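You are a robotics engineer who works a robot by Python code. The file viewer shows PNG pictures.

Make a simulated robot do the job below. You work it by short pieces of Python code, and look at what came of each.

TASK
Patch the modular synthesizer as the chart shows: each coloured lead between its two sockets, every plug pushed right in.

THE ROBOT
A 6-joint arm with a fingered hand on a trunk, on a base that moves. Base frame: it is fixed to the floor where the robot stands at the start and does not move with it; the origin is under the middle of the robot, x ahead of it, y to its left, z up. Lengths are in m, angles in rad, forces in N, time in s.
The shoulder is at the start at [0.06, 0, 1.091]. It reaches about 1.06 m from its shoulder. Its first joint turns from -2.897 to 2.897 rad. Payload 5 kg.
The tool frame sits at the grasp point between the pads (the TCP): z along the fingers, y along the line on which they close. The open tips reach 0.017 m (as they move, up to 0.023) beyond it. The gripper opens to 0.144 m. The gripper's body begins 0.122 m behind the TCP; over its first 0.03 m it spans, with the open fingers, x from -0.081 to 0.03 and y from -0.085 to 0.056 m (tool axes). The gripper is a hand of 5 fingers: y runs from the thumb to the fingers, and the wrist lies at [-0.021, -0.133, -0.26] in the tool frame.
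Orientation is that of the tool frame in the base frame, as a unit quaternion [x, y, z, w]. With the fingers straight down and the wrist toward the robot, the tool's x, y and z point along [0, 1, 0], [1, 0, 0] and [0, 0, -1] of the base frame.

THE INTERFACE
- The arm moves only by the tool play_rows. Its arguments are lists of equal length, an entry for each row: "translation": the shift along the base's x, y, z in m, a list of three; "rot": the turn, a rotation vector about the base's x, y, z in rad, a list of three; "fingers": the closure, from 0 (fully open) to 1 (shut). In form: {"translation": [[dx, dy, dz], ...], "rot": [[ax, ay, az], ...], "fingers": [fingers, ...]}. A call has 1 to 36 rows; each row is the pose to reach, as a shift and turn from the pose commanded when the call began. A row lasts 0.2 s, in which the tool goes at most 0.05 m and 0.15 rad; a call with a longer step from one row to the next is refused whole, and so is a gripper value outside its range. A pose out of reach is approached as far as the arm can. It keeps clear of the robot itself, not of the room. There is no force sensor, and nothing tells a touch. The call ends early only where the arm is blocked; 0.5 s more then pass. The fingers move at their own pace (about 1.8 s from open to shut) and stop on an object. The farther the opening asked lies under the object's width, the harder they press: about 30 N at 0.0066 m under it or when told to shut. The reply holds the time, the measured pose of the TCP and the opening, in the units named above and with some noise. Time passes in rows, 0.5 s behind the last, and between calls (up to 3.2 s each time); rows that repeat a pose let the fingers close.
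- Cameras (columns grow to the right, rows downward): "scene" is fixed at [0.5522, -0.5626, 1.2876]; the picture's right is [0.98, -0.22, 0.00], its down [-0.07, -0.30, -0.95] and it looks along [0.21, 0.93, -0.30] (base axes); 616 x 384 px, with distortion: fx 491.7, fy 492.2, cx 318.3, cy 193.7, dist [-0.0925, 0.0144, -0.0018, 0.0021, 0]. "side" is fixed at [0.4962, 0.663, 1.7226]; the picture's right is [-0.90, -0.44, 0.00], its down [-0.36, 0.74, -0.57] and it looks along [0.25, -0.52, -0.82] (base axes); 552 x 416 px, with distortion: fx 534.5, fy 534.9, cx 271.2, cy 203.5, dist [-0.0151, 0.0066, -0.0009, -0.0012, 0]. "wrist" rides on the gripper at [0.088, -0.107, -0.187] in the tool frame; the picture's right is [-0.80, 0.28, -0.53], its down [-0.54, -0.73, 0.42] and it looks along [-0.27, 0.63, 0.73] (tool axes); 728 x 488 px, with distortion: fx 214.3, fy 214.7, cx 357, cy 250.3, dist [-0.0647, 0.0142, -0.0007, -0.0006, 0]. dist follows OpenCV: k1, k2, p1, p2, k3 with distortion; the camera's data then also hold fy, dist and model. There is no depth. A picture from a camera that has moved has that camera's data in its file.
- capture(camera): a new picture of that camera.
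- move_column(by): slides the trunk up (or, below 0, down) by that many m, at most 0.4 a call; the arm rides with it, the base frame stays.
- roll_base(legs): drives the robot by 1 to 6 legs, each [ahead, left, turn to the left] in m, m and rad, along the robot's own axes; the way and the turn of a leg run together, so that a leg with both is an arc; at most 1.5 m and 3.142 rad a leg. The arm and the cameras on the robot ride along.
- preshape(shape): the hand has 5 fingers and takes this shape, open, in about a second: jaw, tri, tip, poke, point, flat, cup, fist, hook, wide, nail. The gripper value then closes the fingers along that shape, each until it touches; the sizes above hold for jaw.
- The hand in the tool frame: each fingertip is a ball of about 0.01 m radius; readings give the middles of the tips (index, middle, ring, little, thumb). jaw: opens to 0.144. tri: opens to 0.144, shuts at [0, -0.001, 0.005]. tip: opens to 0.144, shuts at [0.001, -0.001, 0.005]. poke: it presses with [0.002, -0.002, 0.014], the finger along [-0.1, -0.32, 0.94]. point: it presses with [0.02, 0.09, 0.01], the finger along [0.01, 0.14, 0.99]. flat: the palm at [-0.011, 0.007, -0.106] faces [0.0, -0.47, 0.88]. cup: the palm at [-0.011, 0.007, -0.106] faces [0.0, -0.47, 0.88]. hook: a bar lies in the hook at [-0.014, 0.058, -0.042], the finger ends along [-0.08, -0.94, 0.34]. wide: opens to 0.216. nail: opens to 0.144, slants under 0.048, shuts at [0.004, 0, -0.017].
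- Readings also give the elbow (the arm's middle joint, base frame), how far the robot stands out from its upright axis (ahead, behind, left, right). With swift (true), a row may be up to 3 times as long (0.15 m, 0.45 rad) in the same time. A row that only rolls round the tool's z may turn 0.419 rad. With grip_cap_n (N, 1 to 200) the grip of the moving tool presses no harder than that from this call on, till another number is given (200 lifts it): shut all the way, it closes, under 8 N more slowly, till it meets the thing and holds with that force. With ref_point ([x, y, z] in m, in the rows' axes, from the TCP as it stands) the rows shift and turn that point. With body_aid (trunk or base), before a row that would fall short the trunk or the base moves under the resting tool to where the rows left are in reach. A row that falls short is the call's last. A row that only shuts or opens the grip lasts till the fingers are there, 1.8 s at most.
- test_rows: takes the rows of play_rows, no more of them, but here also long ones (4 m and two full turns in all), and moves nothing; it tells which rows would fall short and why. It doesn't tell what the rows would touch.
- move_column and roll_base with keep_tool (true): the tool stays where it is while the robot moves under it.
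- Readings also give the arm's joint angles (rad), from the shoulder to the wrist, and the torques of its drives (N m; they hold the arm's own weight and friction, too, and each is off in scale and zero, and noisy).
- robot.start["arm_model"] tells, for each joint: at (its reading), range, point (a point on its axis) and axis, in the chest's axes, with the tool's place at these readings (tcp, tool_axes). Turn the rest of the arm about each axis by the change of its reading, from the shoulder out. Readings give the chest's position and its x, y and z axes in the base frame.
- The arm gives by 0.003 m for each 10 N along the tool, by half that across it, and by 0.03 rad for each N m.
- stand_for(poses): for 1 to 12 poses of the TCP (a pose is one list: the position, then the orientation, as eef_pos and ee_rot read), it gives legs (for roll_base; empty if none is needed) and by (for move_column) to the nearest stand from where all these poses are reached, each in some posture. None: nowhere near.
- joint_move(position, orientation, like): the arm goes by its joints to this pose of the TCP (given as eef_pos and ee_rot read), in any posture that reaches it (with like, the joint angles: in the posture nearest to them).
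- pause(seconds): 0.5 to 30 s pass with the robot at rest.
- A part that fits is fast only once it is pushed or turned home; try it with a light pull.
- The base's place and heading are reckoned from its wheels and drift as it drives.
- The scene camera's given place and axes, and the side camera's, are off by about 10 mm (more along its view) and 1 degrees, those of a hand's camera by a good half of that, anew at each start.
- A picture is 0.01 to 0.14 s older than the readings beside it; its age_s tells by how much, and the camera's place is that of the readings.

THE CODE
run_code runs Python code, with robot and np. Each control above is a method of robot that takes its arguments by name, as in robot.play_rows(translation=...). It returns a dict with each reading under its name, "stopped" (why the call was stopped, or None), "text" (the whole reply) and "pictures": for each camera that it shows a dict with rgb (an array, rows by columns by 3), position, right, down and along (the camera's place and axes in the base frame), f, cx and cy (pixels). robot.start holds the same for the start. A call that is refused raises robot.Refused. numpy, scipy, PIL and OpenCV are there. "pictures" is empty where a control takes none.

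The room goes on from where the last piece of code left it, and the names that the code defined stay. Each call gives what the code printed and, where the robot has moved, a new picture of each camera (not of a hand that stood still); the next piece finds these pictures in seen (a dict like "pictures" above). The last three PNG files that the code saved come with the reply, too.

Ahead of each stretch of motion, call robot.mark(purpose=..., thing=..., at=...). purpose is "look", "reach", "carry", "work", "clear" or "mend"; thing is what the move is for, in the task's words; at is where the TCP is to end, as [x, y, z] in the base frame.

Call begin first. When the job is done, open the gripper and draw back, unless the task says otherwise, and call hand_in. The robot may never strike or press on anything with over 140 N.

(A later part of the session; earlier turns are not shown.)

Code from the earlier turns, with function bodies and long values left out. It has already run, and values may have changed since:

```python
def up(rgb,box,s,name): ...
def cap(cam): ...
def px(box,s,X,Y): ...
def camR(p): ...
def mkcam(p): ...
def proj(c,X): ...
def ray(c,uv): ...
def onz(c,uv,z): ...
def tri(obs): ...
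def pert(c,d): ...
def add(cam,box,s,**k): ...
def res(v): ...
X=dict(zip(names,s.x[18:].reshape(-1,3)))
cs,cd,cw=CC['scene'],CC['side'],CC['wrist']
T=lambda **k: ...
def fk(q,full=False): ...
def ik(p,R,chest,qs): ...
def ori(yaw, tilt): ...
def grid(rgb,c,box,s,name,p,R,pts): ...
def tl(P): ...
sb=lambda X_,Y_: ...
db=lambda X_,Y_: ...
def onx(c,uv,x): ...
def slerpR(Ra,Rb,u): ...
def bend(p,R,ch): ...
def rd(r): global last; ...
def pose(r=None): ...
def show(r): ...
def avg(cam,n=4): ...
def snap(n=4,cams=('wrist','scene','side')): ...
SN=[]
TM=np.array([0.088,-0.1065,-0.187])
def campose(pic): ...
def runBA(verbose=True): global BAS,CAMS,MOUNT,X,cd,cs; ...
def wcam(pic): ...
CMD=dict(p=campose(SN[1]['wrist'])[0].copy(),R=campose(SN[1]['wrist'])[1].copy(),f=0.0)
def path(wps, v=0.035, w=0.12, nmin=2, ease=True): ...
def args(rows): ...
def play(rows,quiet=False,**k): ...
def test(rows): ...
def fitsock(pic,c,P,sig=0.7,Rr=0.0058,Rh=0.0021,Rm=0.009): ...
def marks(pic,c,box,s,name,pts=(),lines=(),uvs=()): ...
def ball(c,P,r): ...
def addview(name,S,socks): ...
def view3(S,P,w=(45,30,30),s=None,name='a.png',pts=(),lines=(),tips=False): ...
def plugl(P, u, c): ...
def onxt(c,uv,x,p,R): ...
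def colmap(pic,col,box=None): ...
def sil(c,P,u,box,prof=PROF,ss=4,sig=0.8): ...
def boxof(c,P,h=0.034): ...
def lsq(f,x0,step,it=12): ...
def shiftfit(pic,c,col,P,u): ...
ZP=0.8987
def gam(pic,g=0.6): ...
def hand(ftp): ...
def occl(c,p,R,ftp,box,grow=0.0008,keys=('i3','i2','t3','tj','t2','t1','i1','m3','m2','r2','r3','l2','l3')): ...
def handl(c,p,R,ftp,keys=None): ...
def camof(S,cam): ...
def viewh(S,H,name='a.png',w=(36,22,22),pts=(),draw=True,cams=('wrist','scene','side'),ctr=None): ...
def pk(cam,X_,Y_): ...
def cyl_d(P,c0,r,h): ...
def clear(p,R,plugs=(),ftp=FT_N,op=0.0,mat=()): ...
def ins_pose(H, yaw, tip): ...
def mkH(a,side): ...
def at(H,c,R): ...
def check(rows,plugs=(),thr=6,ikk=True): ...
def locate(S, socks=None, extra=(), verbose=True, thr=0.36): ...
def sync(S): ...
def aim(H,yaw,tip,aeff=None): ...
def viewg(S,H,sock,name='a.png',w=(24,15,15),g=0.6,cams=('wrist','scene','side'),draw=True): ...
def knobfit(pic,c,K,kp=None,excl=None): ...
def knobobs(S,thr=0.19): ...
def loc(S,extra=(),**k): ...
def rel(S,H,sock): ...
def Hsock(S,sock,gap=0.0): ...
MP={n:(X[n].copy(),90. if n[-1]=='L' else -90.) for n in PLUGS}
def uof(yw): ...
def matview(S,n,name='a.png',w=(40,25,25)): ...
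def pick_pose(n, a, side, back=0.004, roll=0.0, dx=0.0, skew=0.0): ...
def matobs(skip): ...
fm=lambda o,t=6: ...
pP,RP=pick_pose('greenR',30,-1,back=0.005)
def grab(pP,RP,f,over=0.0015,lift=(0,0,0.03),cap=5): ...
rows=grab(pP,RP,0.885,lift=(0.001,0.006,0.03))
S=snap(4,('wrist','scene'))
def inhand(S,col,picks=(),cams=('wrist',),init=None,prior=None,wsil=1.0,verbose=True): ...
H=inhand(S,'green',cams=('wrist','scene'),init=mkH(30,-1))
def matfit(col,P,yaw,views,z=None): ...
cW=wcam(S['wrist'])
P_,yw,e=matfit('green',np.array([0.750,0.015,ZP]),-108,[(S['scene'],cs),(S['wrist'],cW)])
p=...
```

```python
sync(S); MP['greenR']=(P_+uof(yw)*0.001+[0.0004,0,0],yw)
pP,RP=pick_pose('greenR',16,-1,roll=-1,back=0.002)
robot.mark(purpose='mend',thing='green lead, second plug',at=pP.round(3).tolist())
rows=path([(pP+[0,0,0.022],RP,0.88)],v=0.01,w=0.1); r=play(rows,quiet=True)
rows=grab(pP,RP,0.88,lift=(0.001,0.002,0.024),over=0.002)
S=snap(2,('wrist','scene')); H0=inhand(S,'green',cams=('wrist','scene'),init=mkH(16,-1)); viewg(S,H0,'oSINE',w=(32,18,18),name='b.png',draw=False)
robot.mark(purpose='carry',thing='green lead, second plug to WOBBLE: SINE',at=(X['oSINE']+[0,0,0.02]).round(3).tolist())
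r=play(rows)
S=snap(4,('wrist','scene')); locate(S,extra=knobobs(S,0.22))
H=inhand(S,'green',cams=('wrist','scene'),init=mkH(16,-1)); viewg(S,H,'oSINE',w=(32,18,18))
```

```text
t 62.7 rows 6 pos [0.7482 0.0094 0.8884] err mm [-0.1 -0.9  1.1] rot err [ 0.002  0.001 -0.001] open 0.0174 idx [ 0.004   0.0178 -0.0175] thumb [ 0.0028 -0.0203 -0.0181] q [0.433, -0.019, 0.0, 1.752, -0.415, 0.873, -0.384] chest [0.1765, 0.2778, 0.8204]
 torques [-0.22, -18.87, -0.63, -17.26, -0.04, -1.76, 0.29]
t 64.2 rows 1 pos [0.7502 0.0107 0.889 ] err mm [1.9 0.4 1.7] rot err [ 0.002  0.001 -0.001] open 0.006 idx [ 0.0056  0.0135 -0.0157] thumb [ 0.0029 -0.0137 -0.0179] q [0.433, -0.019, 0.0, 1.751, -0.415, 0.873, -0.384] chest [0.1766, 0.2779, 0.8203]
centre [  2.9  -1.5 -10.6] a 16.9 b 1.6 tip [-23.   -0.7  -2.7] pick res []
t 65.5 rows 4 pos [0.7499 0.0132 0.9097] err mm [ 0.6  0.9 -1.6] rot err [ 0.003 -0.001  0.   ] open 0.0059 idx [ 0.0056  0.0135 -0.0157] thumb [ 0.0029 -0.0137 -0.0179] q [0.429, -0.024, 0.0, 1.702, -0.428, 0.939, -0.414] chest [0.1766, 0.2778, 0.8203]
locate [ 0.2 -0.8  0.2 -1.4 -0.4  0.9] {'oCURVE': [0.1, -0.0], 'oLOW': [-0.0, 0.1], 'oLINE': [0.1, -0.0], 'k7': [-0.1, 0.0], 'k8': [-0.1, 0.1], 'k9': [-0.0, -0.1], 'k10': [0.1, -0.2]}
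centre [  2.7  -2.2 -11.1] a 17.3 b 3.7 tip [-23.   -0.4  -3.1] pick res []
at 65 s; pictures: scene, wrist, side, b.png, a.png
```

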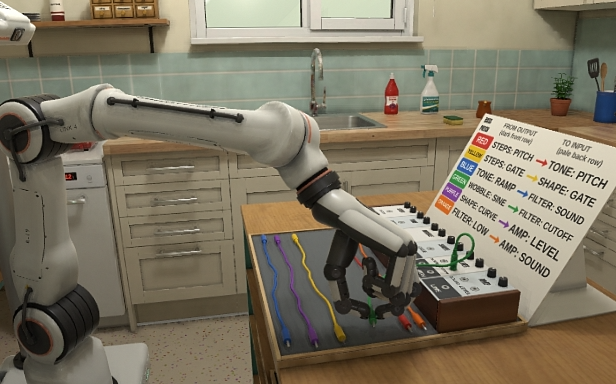

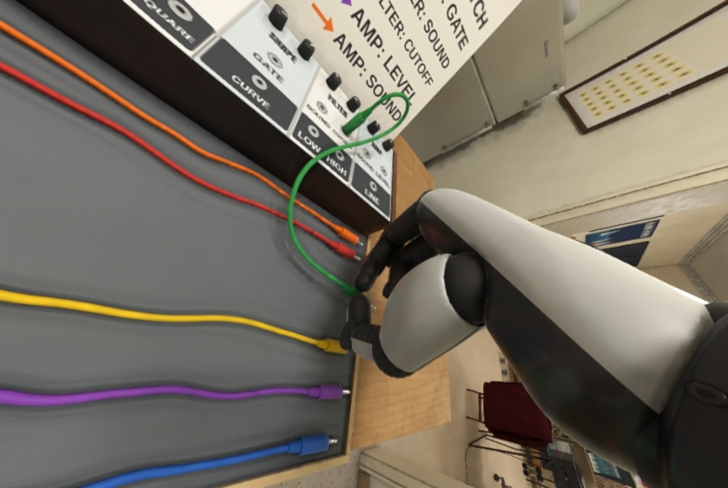

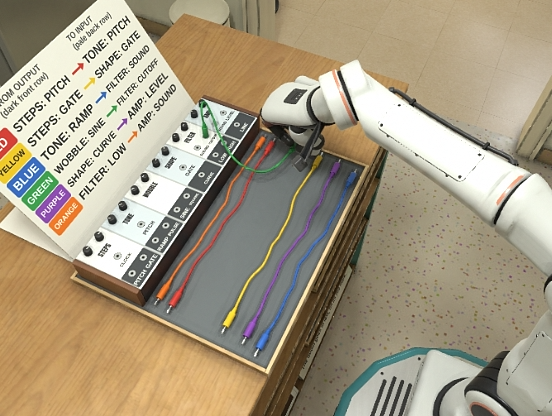

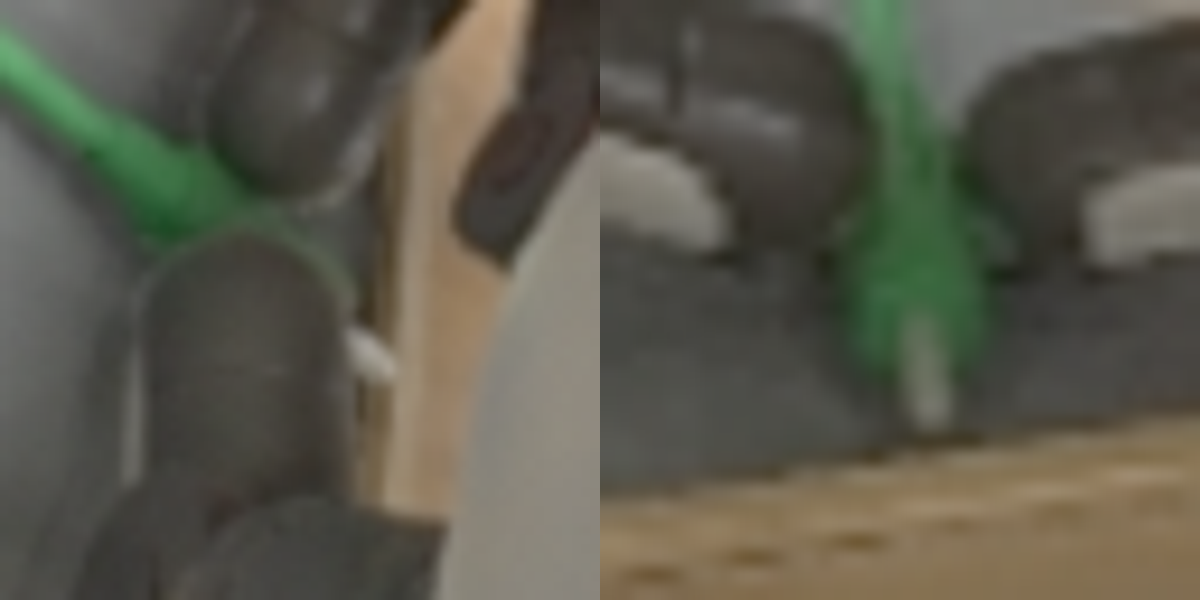

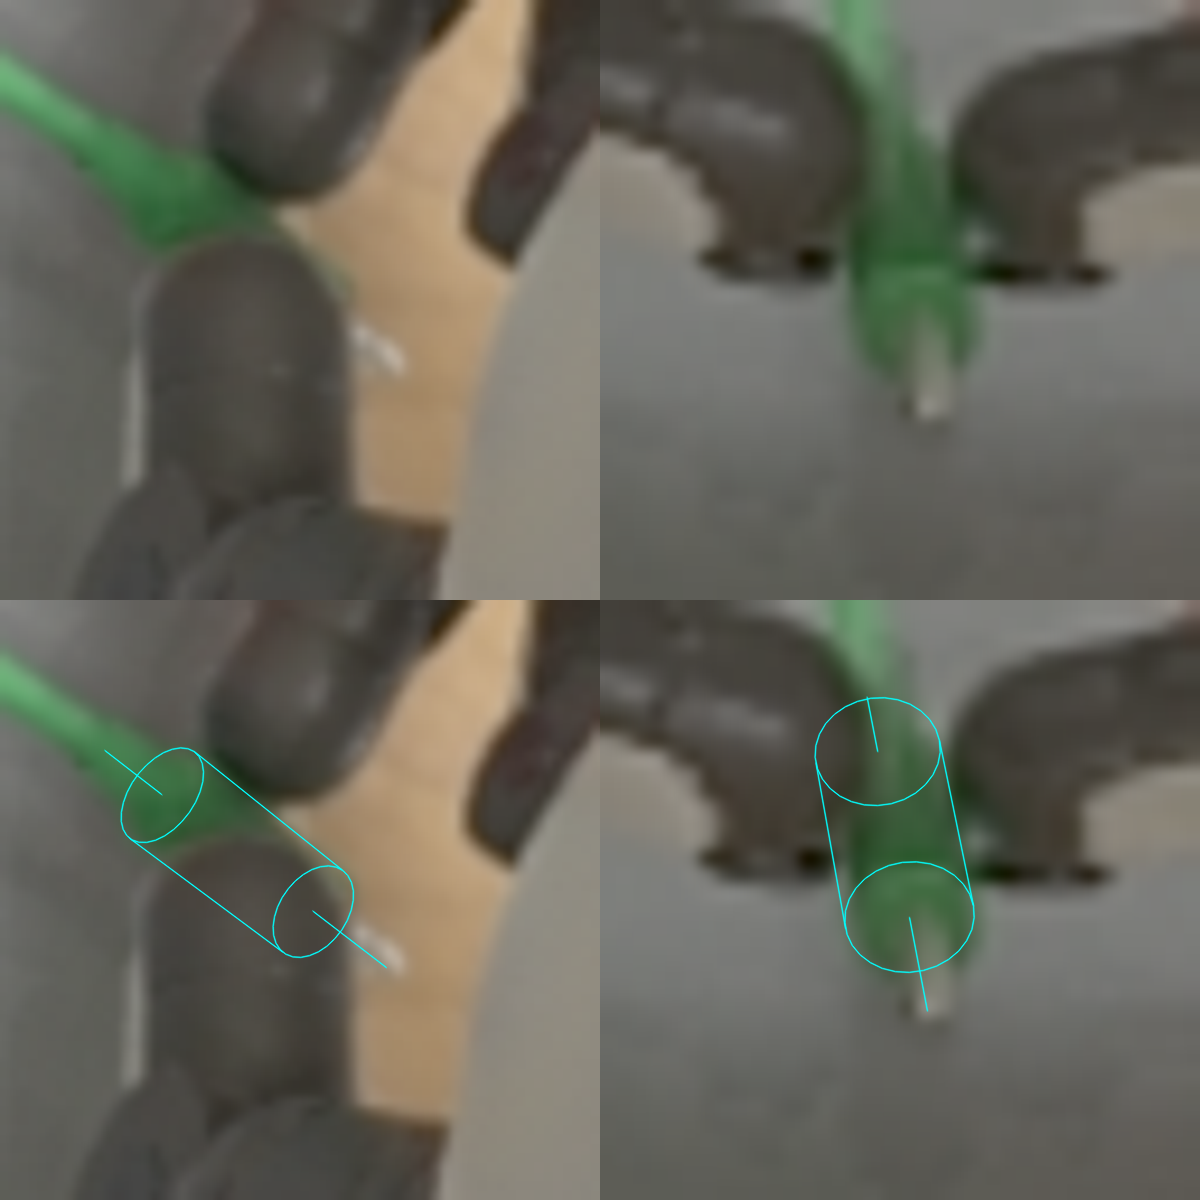

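```python
picks=[('wrist',.027,pk('wrist',405,370),.35),('scene',.027,pk('scene',932,412),.5),('scene',.013,pk('scene',917,325),.6),('wrist',-.013,pk('wrist',172,198),.6)]
H=inhand(S,'green',picks,cams=('wrist','scene'),init=H,wsil=0.3)
sync(S)
pE,RE=aim(H,-100,X['oSINE']+[0,0,0.009],19)
R1=ori(-30,5);R2=ori(-70,45)
rows=path([(at(H,[0.755,0.05,0.965],R1),R1,1),(at(H,[0.80,0.17,1.02],R2),R2,1),(pE+[-0.012,-0.008,0.022],RE,1),(pE,RE,1)],v=[0.022,0.03,0.025,0.01],w=0.11)
check(rows,['iCUTOFF']); test(rows)
```

```text
centre [  1.1  -1.6 -10.5] a 14.7 b 3.4 tip [-25.   -0.   -3.7] pick res [[-0.1, 0.1], [0.1, -0.1], [-0.1, -0.1], [-0.3, 0.1]]
rows 24 near {}
q end [-0.35  0.04  1.94 -1.79  1.3   2.94  0.  ] min|q6| 0.71 max step [0.09 0.07 0.04 0.25 0.13 0.35] ikerr 0.0
every row is in reach
fingertips at the last pose, as now bent (base frame): [[0.867, 0.248, 0.983], [0.808, 0.277, 0.988], [0.791, 0.284, 0.969], [0.779, 0.289, 0.956], [0.869, 0.275, 0.984]]
at 65 s; pictures: scene, wrist, side
```

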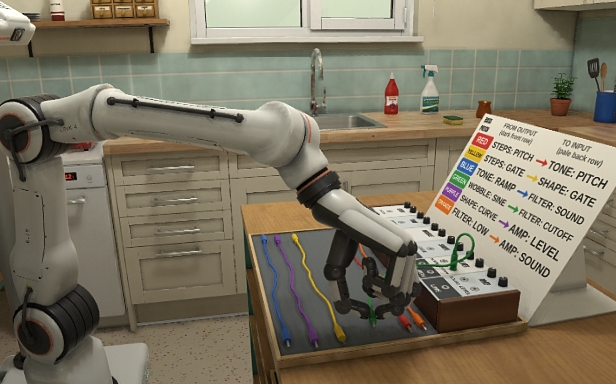

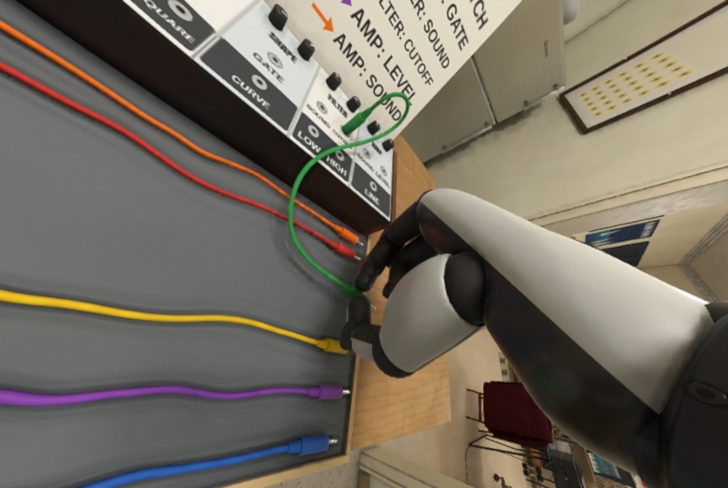

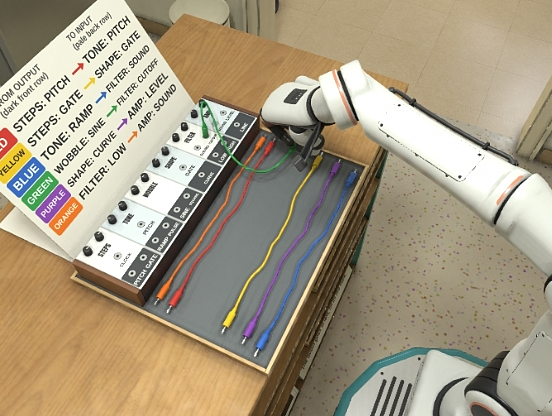

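```python
for yaw in (-80,-90,-100,-110):
    print(yaw,[ (ae,ik(*aim(H,yaw,X['oSINE']-[0,0,.014],ae),np.array(last['chest position']),[-0.35,0.04,0,1.94,-1.79,1.3,2.8])[0][6].round(2)) for ae in (10,15,20,30)])
pE,RE=aim(H,-90,X['oSINE']+[0,0,0.009],19)
R1=ori(-28,5);R2=ori(-65,45)
rows=path([(at(H,[0.755,0.05,0.965],R1),R1,1),(at(H,[0.80,0.17,1.02],R2),R2,1),(pE+[-0.012,-0.008,0.022],RE,1),(pE,RE,1)],v=[0.022,0.03,0.025,0.01],w=0.11)
check(rows,['iCUTOFF'])
r=play(rows)
S=snap(5); locate(S,extra=knobobs(S,0.22))
H1=inhand(S,'green',cams=('wrist','side'),init=H); rel(S,H1,'oSINE'); viewg(S,H1,'oSINE',w=(30,18,18))
```

```text
-80 [(10, np.float64(3.0)), (15, np.float64(3.0)), (20, np.float64(3.0)), (30, np.float64(2.68))]
-90 [(10, np.float64(3.0)), (15, np.float64(3.0)), (20, np.float64(3.0)), (30, np.float64(2.69))]
-100 [(10, np.float64(3.0)), (15, np.float64(3.0)), (20, np.float64(2.97)), (30, np.float64(2.68))]
-110 [(10, np.float64(3.0)), (15, np.float64(3.0)), (20, np.float64(2.9)), (30, np.float64(2.64))]
rows 23 near {}
q end [-0.28 -0.06  2.04 -1.79  1.03  3.    0.  ] min|q6| 0.6 max step [0.09 0.06 0.05 0.3  0.12 0.4 ] ikerr 0.001
t 70.5 rows 23 pos [0.8821 0.2628 0.974 ] err mm [-0.1  2.   1. ] rot err [-0.002 -0.002  0.002] open 0.0 idx [ 0.0048  0.0071 -0.0157] thumb [ 0.0029 -0.0093 -0.0183] q [-0.274, -0.059, 0.0, 2.046, -1.798, 1.03, 3.011] chest [0.1766, 0.2784, 0.8203]
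locate [-0.8 -0.2 -1.6  4.9  2.7 -0.5] {'oGATE': [0.1, -0.3], 'oRAMP': [-0.1, -0.1], 'iCUTOFF': [0.3, 0.5], 'oLINE': [0.1, -0.2], 'iLEVEL': [0.0, -0.2], 'k0': [0.3, 0.1], 'k1': [-0.2, 0.1], 'k2': [-0.1, 0.1], 'k3': [-0.1, -0.0], 'k4': [-0.1, 0.0], 'k5': [-0.1, 0.1], 'k6': [-0.1, 0.0], 'k7': [0.0, 0.1], 'k8': [0.1, 0.1], 'k9': [0.1, 0.1]}
centre [  1.1  -1.6 -10.5] a 14.7 b 3.4 tip [-25.   -0.   -3.7] pick res []
tip-socket [-0.05  1.43  8.76] lean deg [-4.4  0. ] hand-cmd [-0.   1.4 -0.3]
at 70 s; pictures: scene, wrist, side, a.png
```

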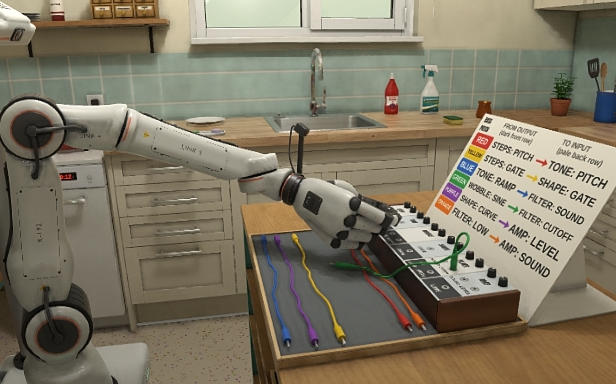

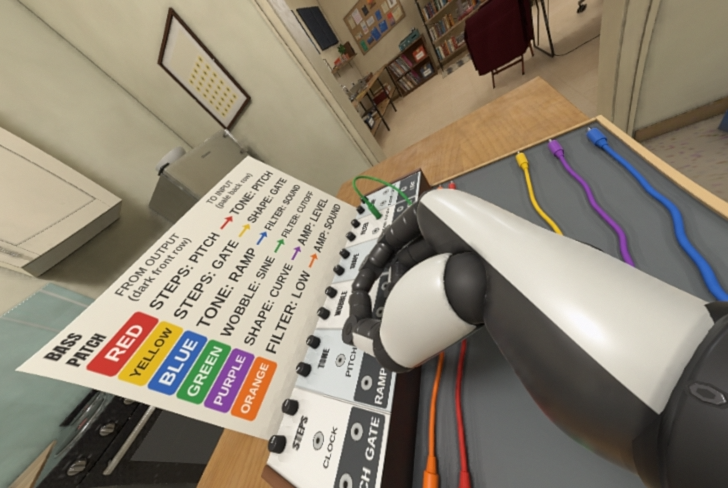

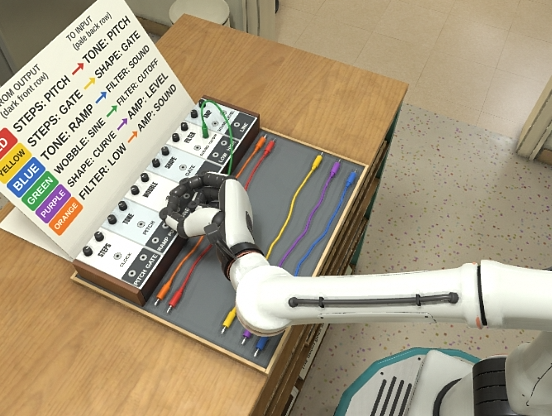

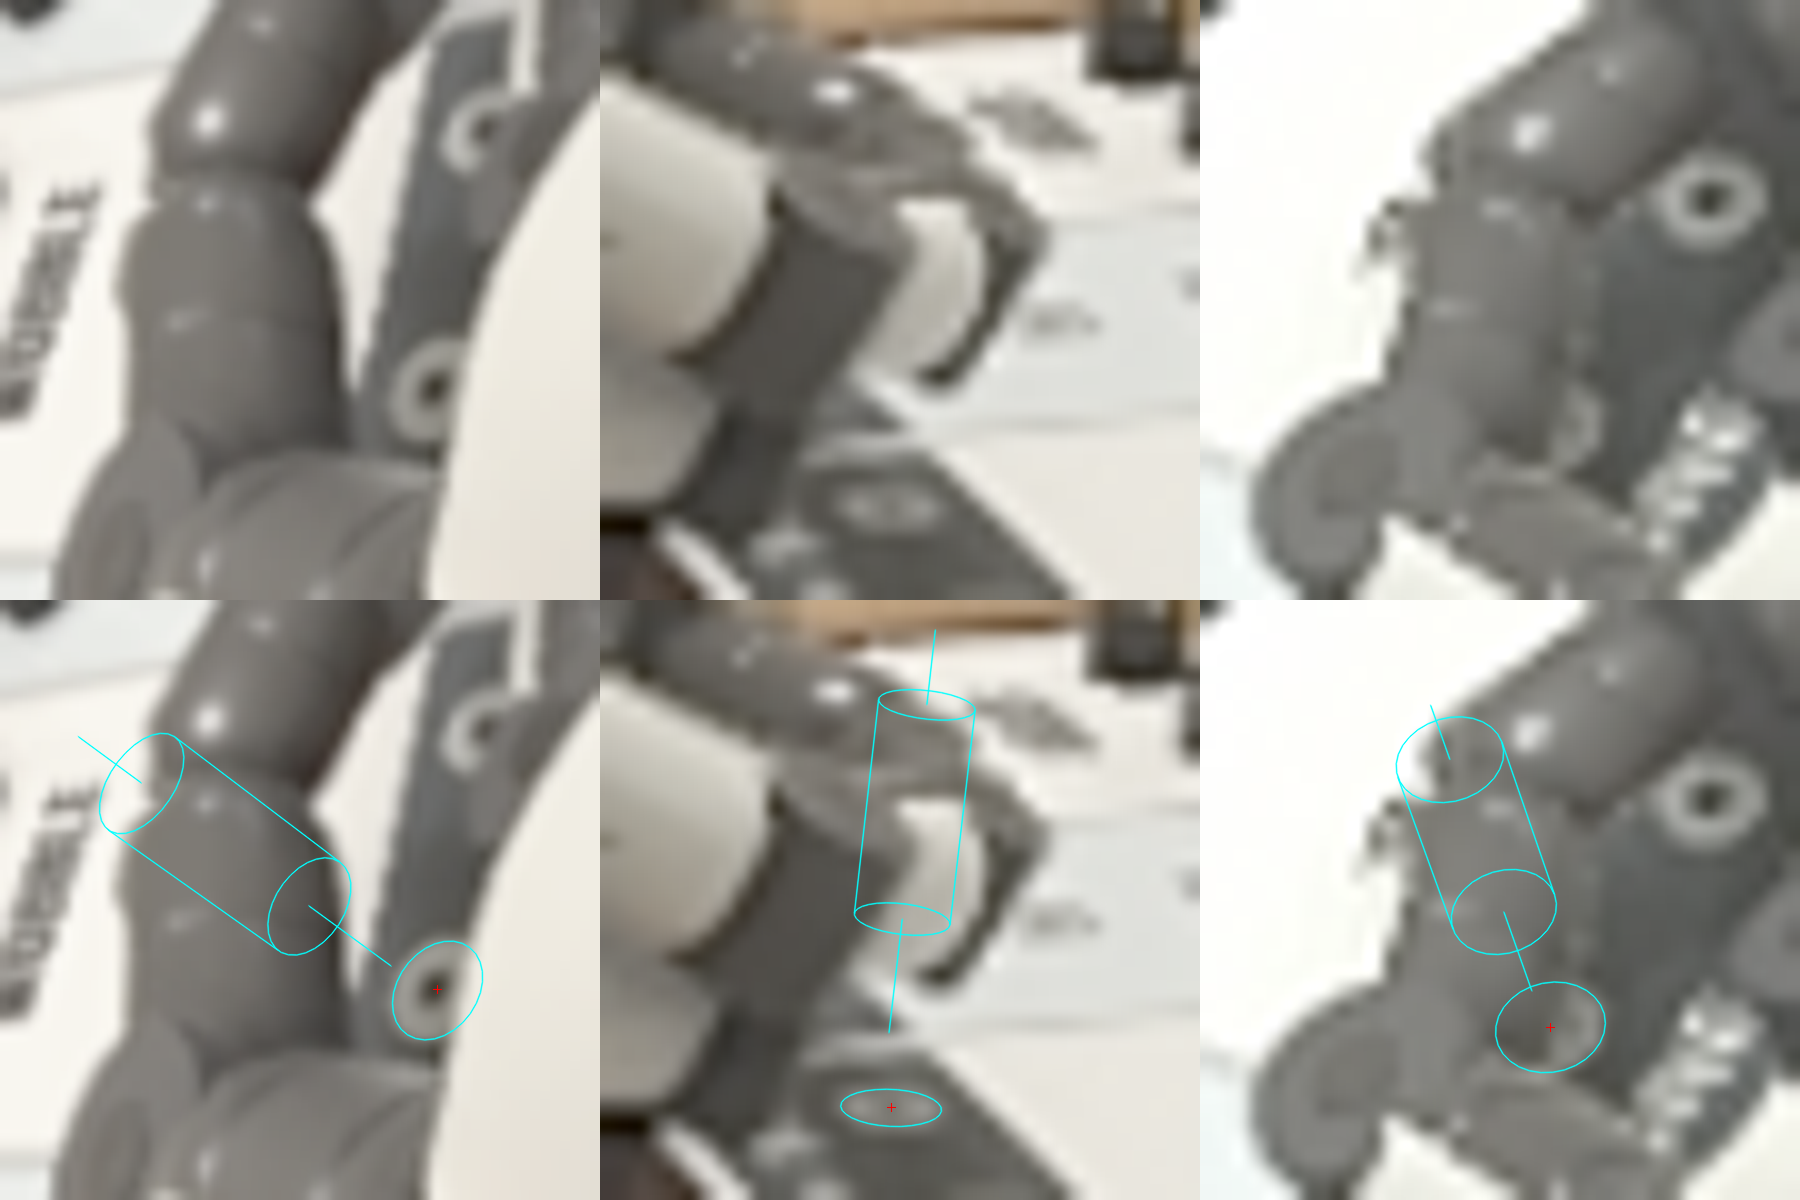

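```python
up(S['scene']['rgb'],(300,200,490,330),8,'a.png'); up(S['side']['rgb'],(150,80,330,300),6,'b.png')
print(onz(cs,np.array([345,266.]),ZP))
```

```text
[0.7678 0.2288 0.8987]
at 70 s; pictures: a.png, b.png
```

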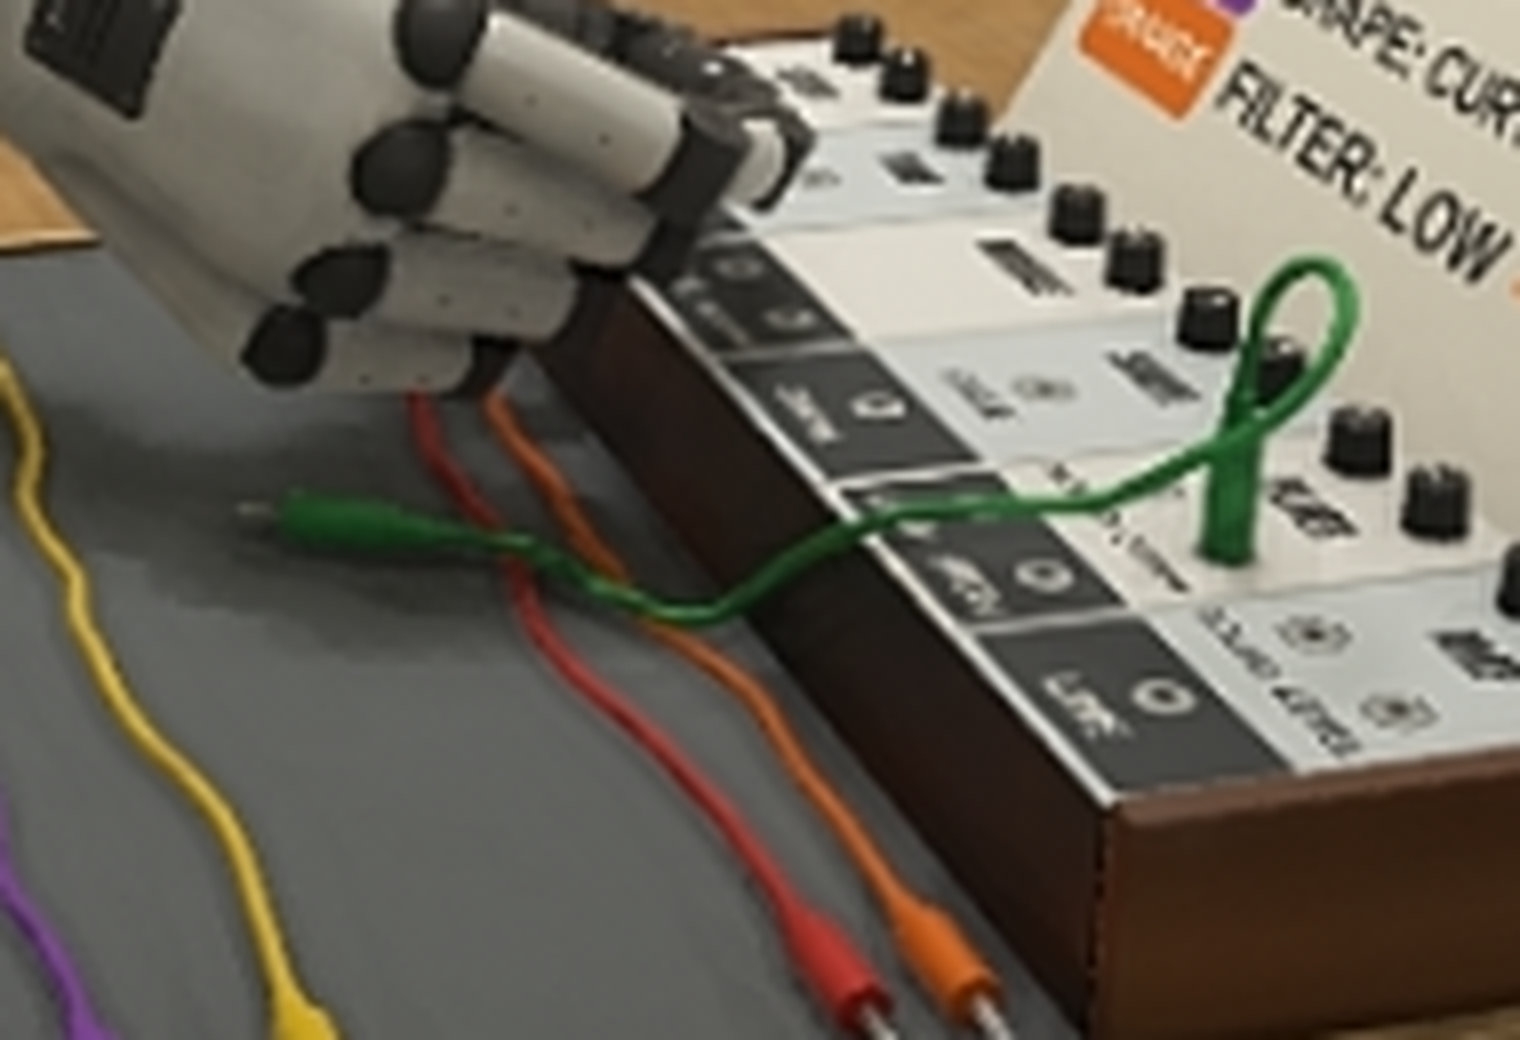

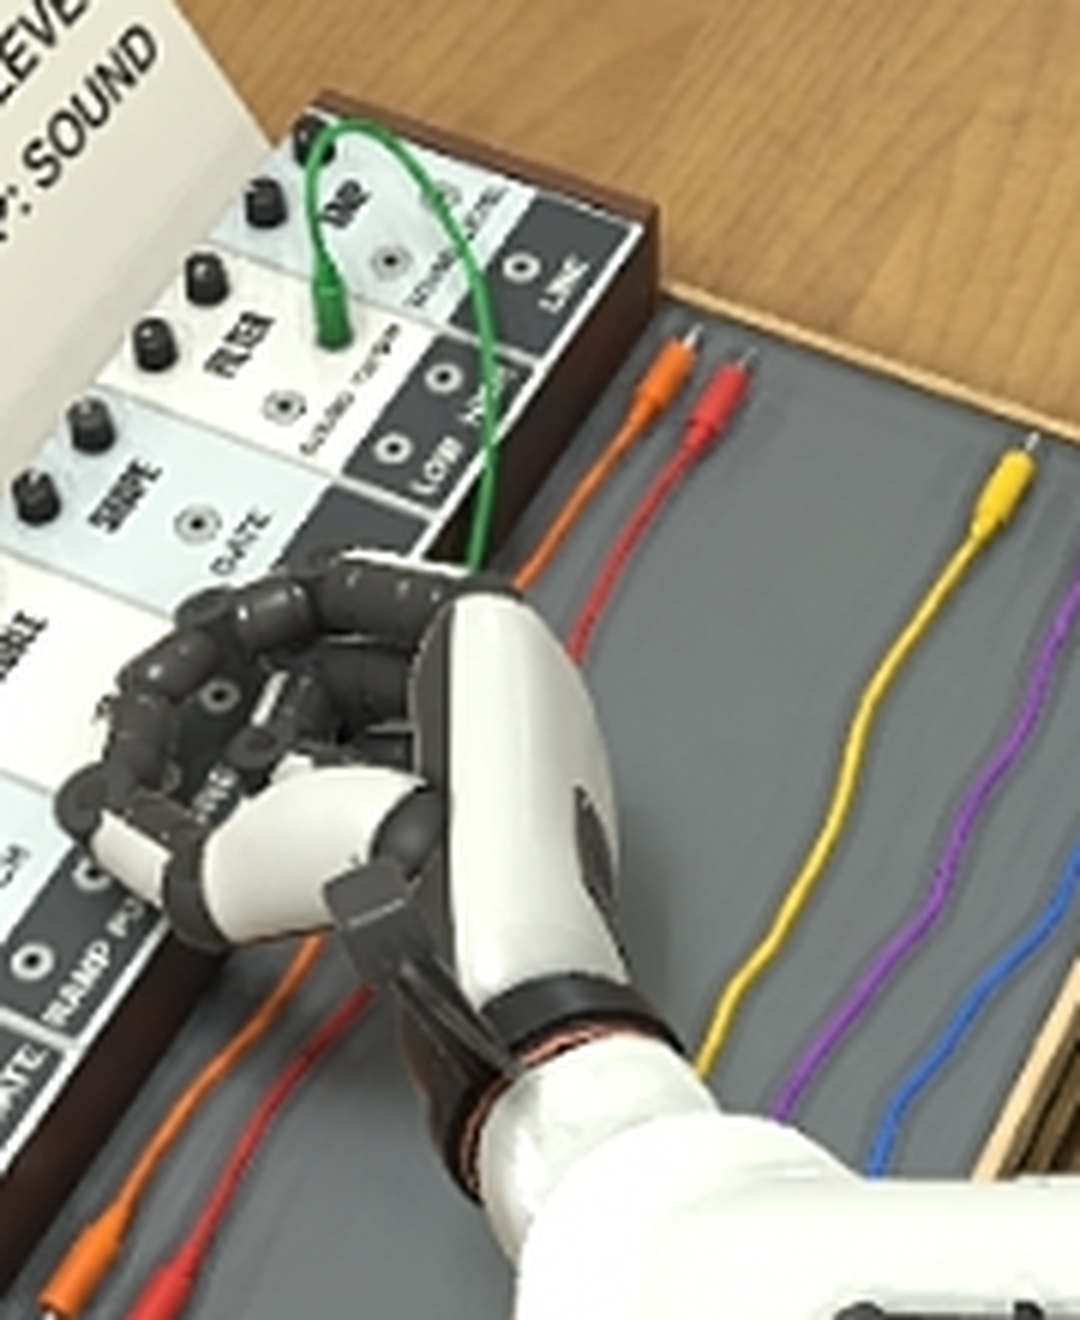

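```python
P_,yw,e=matfit('green',np.array([0.766,0.229,ZP]),160,[(S['scene'],cs)]); print(P_,yw,e)
MP['greenR']=(P_,yw); matview(S,'greenR',w=(30,22,20))
for a in (10,14,18):
    p,R=pick_pose('greenR',a,1,back=0.003); print(a,fm(clear(p,R,op=0.012,mat=matobs('greenR')),12))
for a in (12,15,18):
  for yaw in (0,15,55,70):
    p,R=ins_pose(mkH(a,1),yaw,X['oSINE']-[0,0,0.008]); q,e=ik(p,R,np.array(last['chest position']),[0,0,0,1.8,-1,0.5,0]); print(a,yaw,fm(clear(p,R,['iCUTOFF'],op=0.006,mat=matobs('greenR')),16),q.round(2),(p+R@TM).round(3))
```

```text
[0.7645 0.2349 0.8987] 150.30190673048293 0.06684777426455331
10 {'mat': (1.1, 'i3'), 'case': (-9.8, 'l1')}
14 {'mat': (1.3, 'i3'), 'case': (-11.8, 'l1')}
18 {'mat': (1.4, 't3'), 'case': (-14.0, 'l1')}
12 0 {'mat': (2.2, 'cam'), 'case': (12.4, 'i2'), 'knob': (14.4, 'i1')} [-0.42  0.33  0.    1.59 -1.94  1.54 -0.01] [0.765 0.455 0.919]
12 15 {'mat': (2.2, 'cam'), 'case': (12.4, 'i2'), 'yellowL': (10.5, 'cam')} [-0.39  0.14  0.    1.83 -1.95  1.2   0.17] [0.719 0.421 0.919]
12 55 {'mat': (2.2, 'cam'), 'case': (12.4, 'i2')} [-0.04 -0.19  0.    2.19  0.06 -0.3  -1.35] [0.652 0.286 0.919]
12 70 {'mat': (2.2, 'cam'), 'case': (12.4, 'i2')} [ 0.16 -0.17  0.    2.17 -0.96 -0.6  -0.32] [0.653 0.229 0.919]
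15 0 {'mat': (12.9, 'cam'), 'case': (12.7, 'i2'), 'knob': (15.3, 'i1')} [-0.42  0.32  0.    1.57 -1.89  1.52 -0.01] [0.765 0.457 0.928]
15 15 {'mat': (12.9, 'cam'), 'case': (12.7, 'i2')} [-0.38  0.13  0.    1.82 -1.88  1.17  0.15] [0.718 0.423 0.928]
15 55 {'mat': (12.9, 'cam'), 'case': (12.7, 'i2')} [-0.03 -0.19  0.    2.16 -0.04 -0.22 -1.27] [0.65  0.288 0.928]
15 70 {'mat': (12.9, 'cam'), 'case': (12.7, 'i2')} [ 0.16 -0.17  0.    2.14 -1.11 -0.57 -0.16] [0.651 0.23  0.928]
18 0 {'case': (13.0, 'i2')} [-0.41  0.3   0.    1.56 -1.83  1.49 -0.  ] [0.765 0.459 0.938]
18 15 {'case': (13.0, 'i2')} [-0.37  0.12  0.    1.8  -1.81  1.13  0.14] [0.718 0.425 0.938]
18 55 {'case': (13.0, 'i2')} [-0.03 -0.19  0.    2.13 -0.23 -0.14 -1.08] [0.649 0.289 0.938]
18 70 {'case': (13.0, 'i2')} [ 0.16 -0.17  0.    2.11 -1.26 -0.55  0.01] [0.65  0.23  0.938]
at 70 s; pictures: a.png
```

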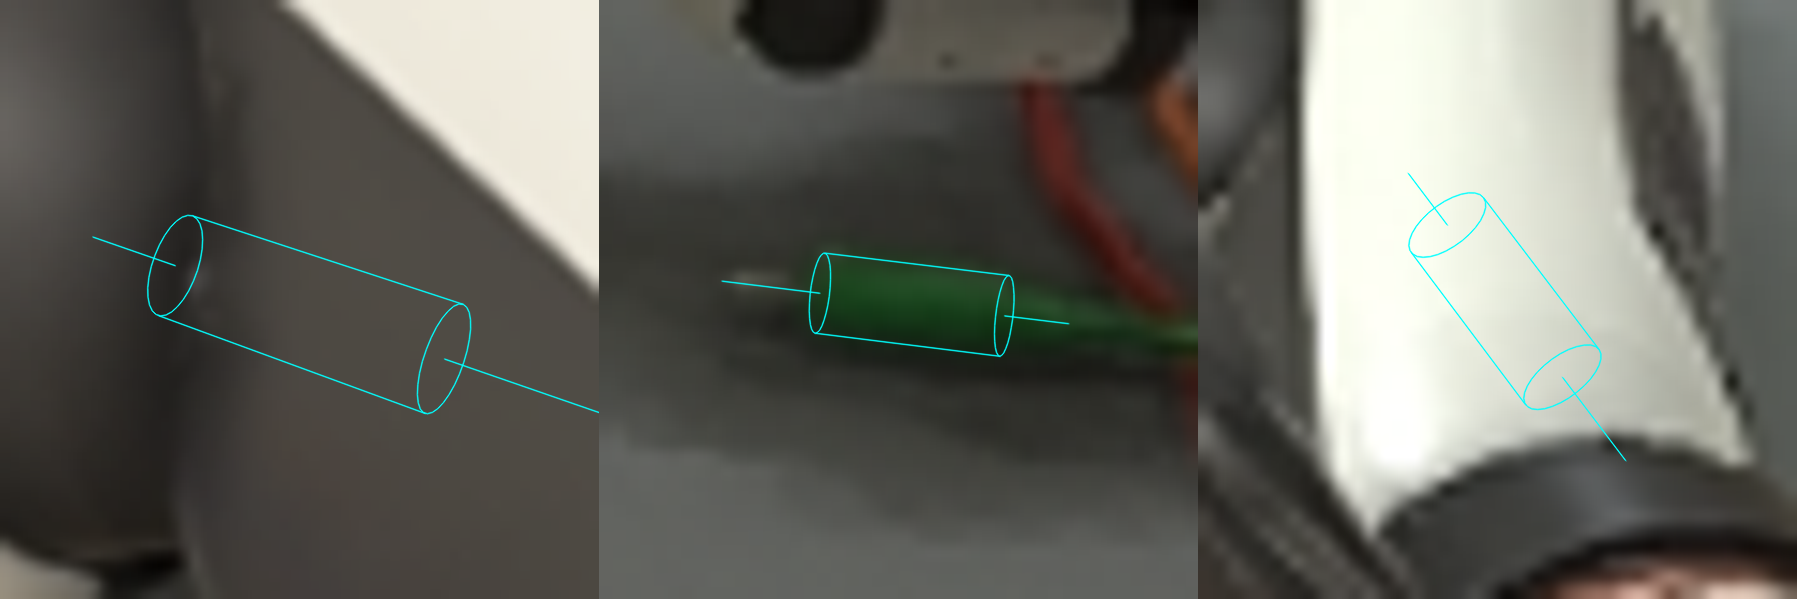

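```python
ch=np.array(last['chest position'])
for a in (12,16):
  for sk in (0,10):
    p,R=pick_pose('greenR',a,-1,back=0.003,skew=sk); q=np.array(last['joint angles'])
    for u_ in np.linspace(0.1,1,10): q,e=ik(CMD['p']*(1-u_)+u_*p,slerpR(CMD['R'],R,u_),ch,q)
    print(a,sk,fm(clear(p,R,['iCUTOFF'],op=0.012,mat=matobs('greenR')),15),q.round(2),round(e,4))
for yaw in (-100,-110,-120):
  for ae in (16,19,22):
    p,R=aim(mkH(14,-1),yaw,X['oSINE']-[0,0,.014],ae); q,e=ik(p,R,ch,[-0.35,0.04,0,1.94,-1.79,1.3,2.8]); print(yaw,ae,fm(clear(p,R,['iCUTOFF'],op=0.006),8),q.round(2),round(e,4))
```

```text
12 0 {'mat': (1.1, 'i3')} [-0.09  0.52  0.    1.06 -1.77  2.86  0.69] 0.0033
12 10 {'mat': (1.1, 'i3')} [-0.12  0.46  0.    1.13 -1.6   2.61  0.79] 0.0
16 0 {'mat': (1.3, 'i3')} [-0.08  0.52  0.    1.07 -1.75  2.86  0.66] 0.0161
16 10 {'mat': (1.3, 'i3')} [-0.11  0.52  0.    1.06 -1.76  2.8   0.56] 0.0
-100 16 {'case': (5.4, 'm2')} [-0.37  0.08  0.    1.99 -1.9   1.37  3.  ] 0.0086
-100 19 {'case': (5.9, 'm2')} [-0.36  0.07  0.    1.98 -1.87  1.34  2.98] 0.0
-100 22 {'case': (6.6, 'm2')} [-0.35  0.07  0.    1.95 -1.81  1.33  2.89] 0.0
-110 16 {'case': (4.6, 'm2')} [-0.41  0.19  0.    1.87 -1.91  1.6   2.95] 0.0
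-110 19 {'case': (5.2, 'm2')} [-0.4   0.19  0.    1.84 -1.86  1.58  2.88] 0.0
-110 22 {'case': (6.1, 'm2')} [-0.4   0.18  0.    1.81 -1.81  1.58  2.81] 0.0
-120 16 {'case': (3.0, 'm2')} [-0.43  0.32  0.    1.7  -1.93  1.84  2.84] 0.0
-120 19 {'case': (4.0, 'm2')} [-0.42  0.31  0.    1.67 -1.89  1.83  2.78] 0.0
-120 22 {'case': (5.2, 'm2')} [-0.42  0.31  0.    1.65 -1.84  1.82  2.71] 0.0
at 70 s; pictures: none, as the robot has not moved
```

```python
p,R=campose(S['wrist'])
marks(dict(rgb=gam(S['scene'],.7)),cs,(295,160,415,260),11,'a.png',lines=handl(cs,p,R,S['ft'],keys=['l1','l2','r1','m1','i1','i2','palmB']))
for a in (6,10,14):
  for sk in (-10,-15,-20,-25,-30):
    pp,RR=pick_pose('greenR',a,1,back=0.001,skew=sk); print(a,sk,fm(clear(pp,RR,op=0.012,mat=matobs('greenR')),12))
```

```text
6 -10 {'mat': (0.9, 'i3'), 'case': (-2.2, 'l1')}
6 -15 {'mat': (0.9, 'i3'), 'case': (0.1, 'l1')}
6 -20 {'mat': (0.9, 'i3'), 'case': (2.9, 'l1')}
6 -25 {'mat': (0.9, 'i3'), 'case': (6.2, 'l1')}
6 -30 {'mat': (0.9, 'i3'), 'case': (9.9, 'l1')}
10 -10 {'mat': (1.1, 'i3'), 'case': (-4.6, 'l1')}
10 -15 {'mat': (1.1, 'i3'), 'case': (-2.1, 'l1')}
10 -20 {'mat': (1.1, 'i3'), 'case': (0.8, 'l1')}
10 -25 {'mat': (1.1, 'i3'), 'case': (3.9, 'l1')}
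10 -30 {'mat': (1.1, 'i3'), 'case': (7.7, 'l1')}
14 -10 {'mat': (1.3, 'i3'), 'case': (-8.5, 'l1')}
14 -15 {'mat': (1.3, 'i3'), 'case': (-6.2, 'l1')}
14 -20 {'mat': (1.3, 'i3'), 'case': (-3.0, 'l1')}
14 -25 {'mat': (1.3, 'i3'), 'case': (0.8, 'l1')}
14 -30 {'mat': (1.3, 'i3'), 'case': (5.1, 'l1')}
at 70 s; pictures: a.png
```

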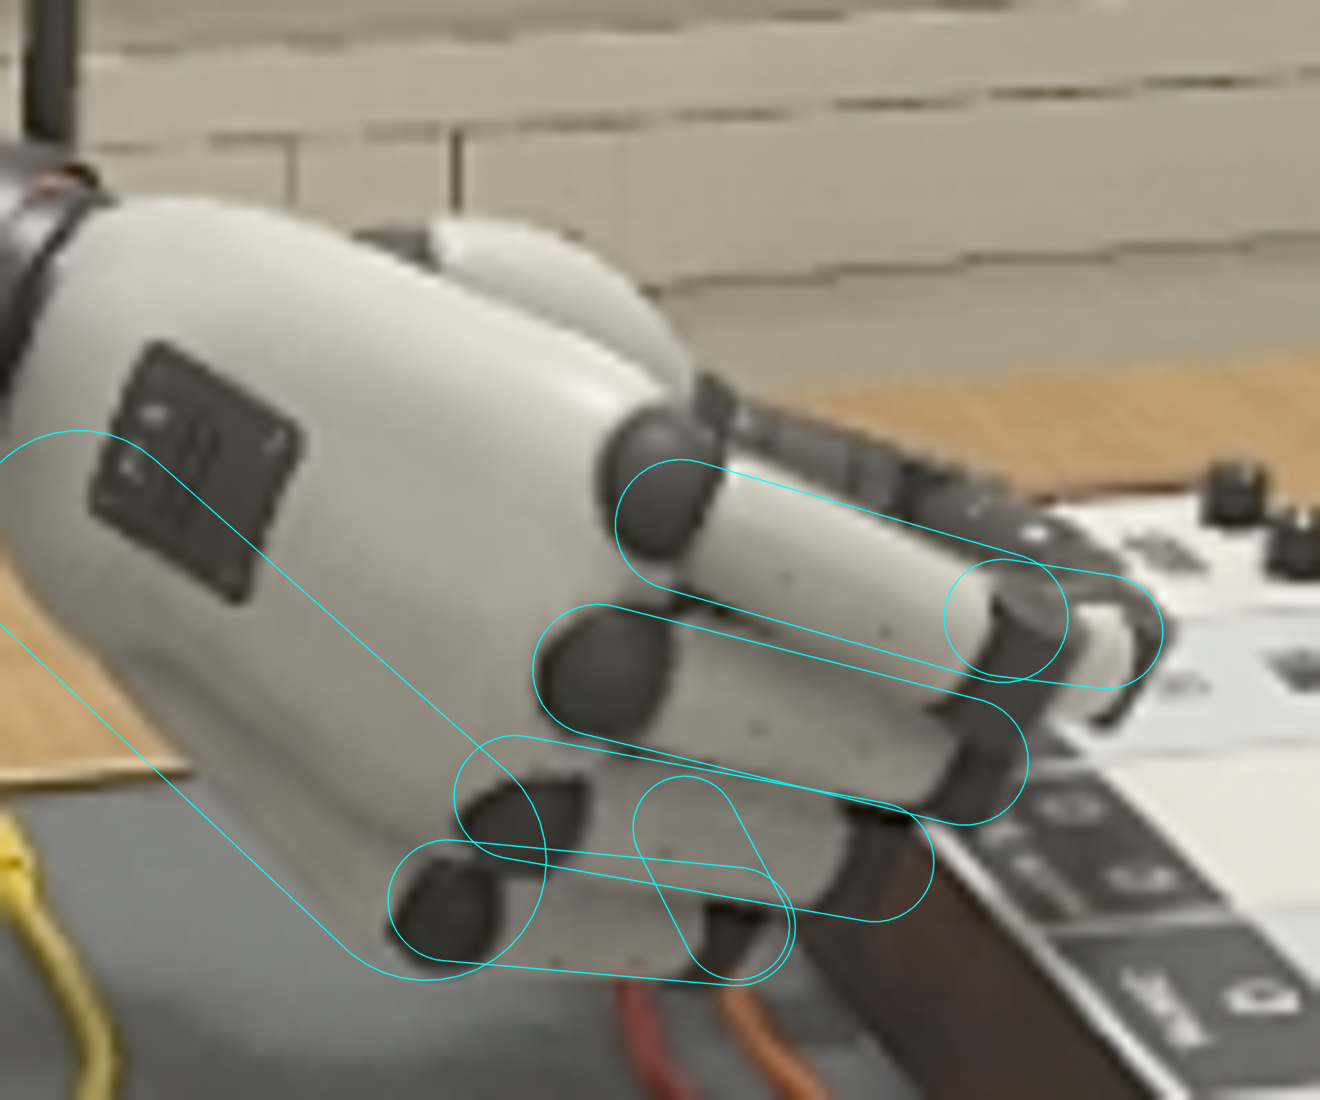

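```python
sync(S)
pP,RP=pick_pose('greenR',12,1,back=0.002,skew=-27)
robot.mark(purpose='mend',thing='green lead, second plug',at=pP.round(3).tolist())
R1=ori(-60,48);R2=ori(0,18)
rows=path([(np.array([0.835,0.265,1.01]),R1,0.86),(np.array([0.775,0.245,0.975]),R2,0.86),(pP+[0,0,0.028],RP,0.86)],v=0.035,w=0.135); check(rows,['iCUTOFF'])
r=play(rows)
S=snap(4); locate(S,extra=knobobs(S,0.22)); p,R=campose(S['wrist']); print('hand-cmd',(p-CMD['p'])*1e3)
matview(S,'greenR',w=(40,25,25))
```

```text
rows 20 near {}
q end [ 0.37  0.12  1.55  0.22  1.52 -1.46  0.  ] min|q6| 0.59 max step [0.06 0.07 0.06 0.31 0.13 0.41] ikerr 0.0
t 75.0 rows 20 pos [0.7673 0.2341 0.9151] err mm [0.7 0.  0.1] rot err [ 0.006  0.001 -0.   ] open 0.0178 idx [ 0.0045  0.0199 -0.0157] thumb [ 0.0025 -0.0206 -0.0179] q [0.384, 0.127, 0.0, 1.541, 0.22, 1.531, -1.47] chest [0.1767, 0.278, 0.8204]
locate [-0.7  0.9 -0.3 -0.2 -0.4  0.7] {'oPITCH': [0.0, 0.0], 'oGATE': [0.0, 0.0], 'iCLOCK': [0.1, 0.0], 'oRAMP': [-0.0, -0.0], 'oPULSE': [-0.2, 0.0], 'k1': [0.0, -0.1], 'k2': [0.0, 0.0]}
hand-cmd [-0.0448 -1.4943  0.5562]
at 75 s; pictures: scene, wrist, side, a.png
```

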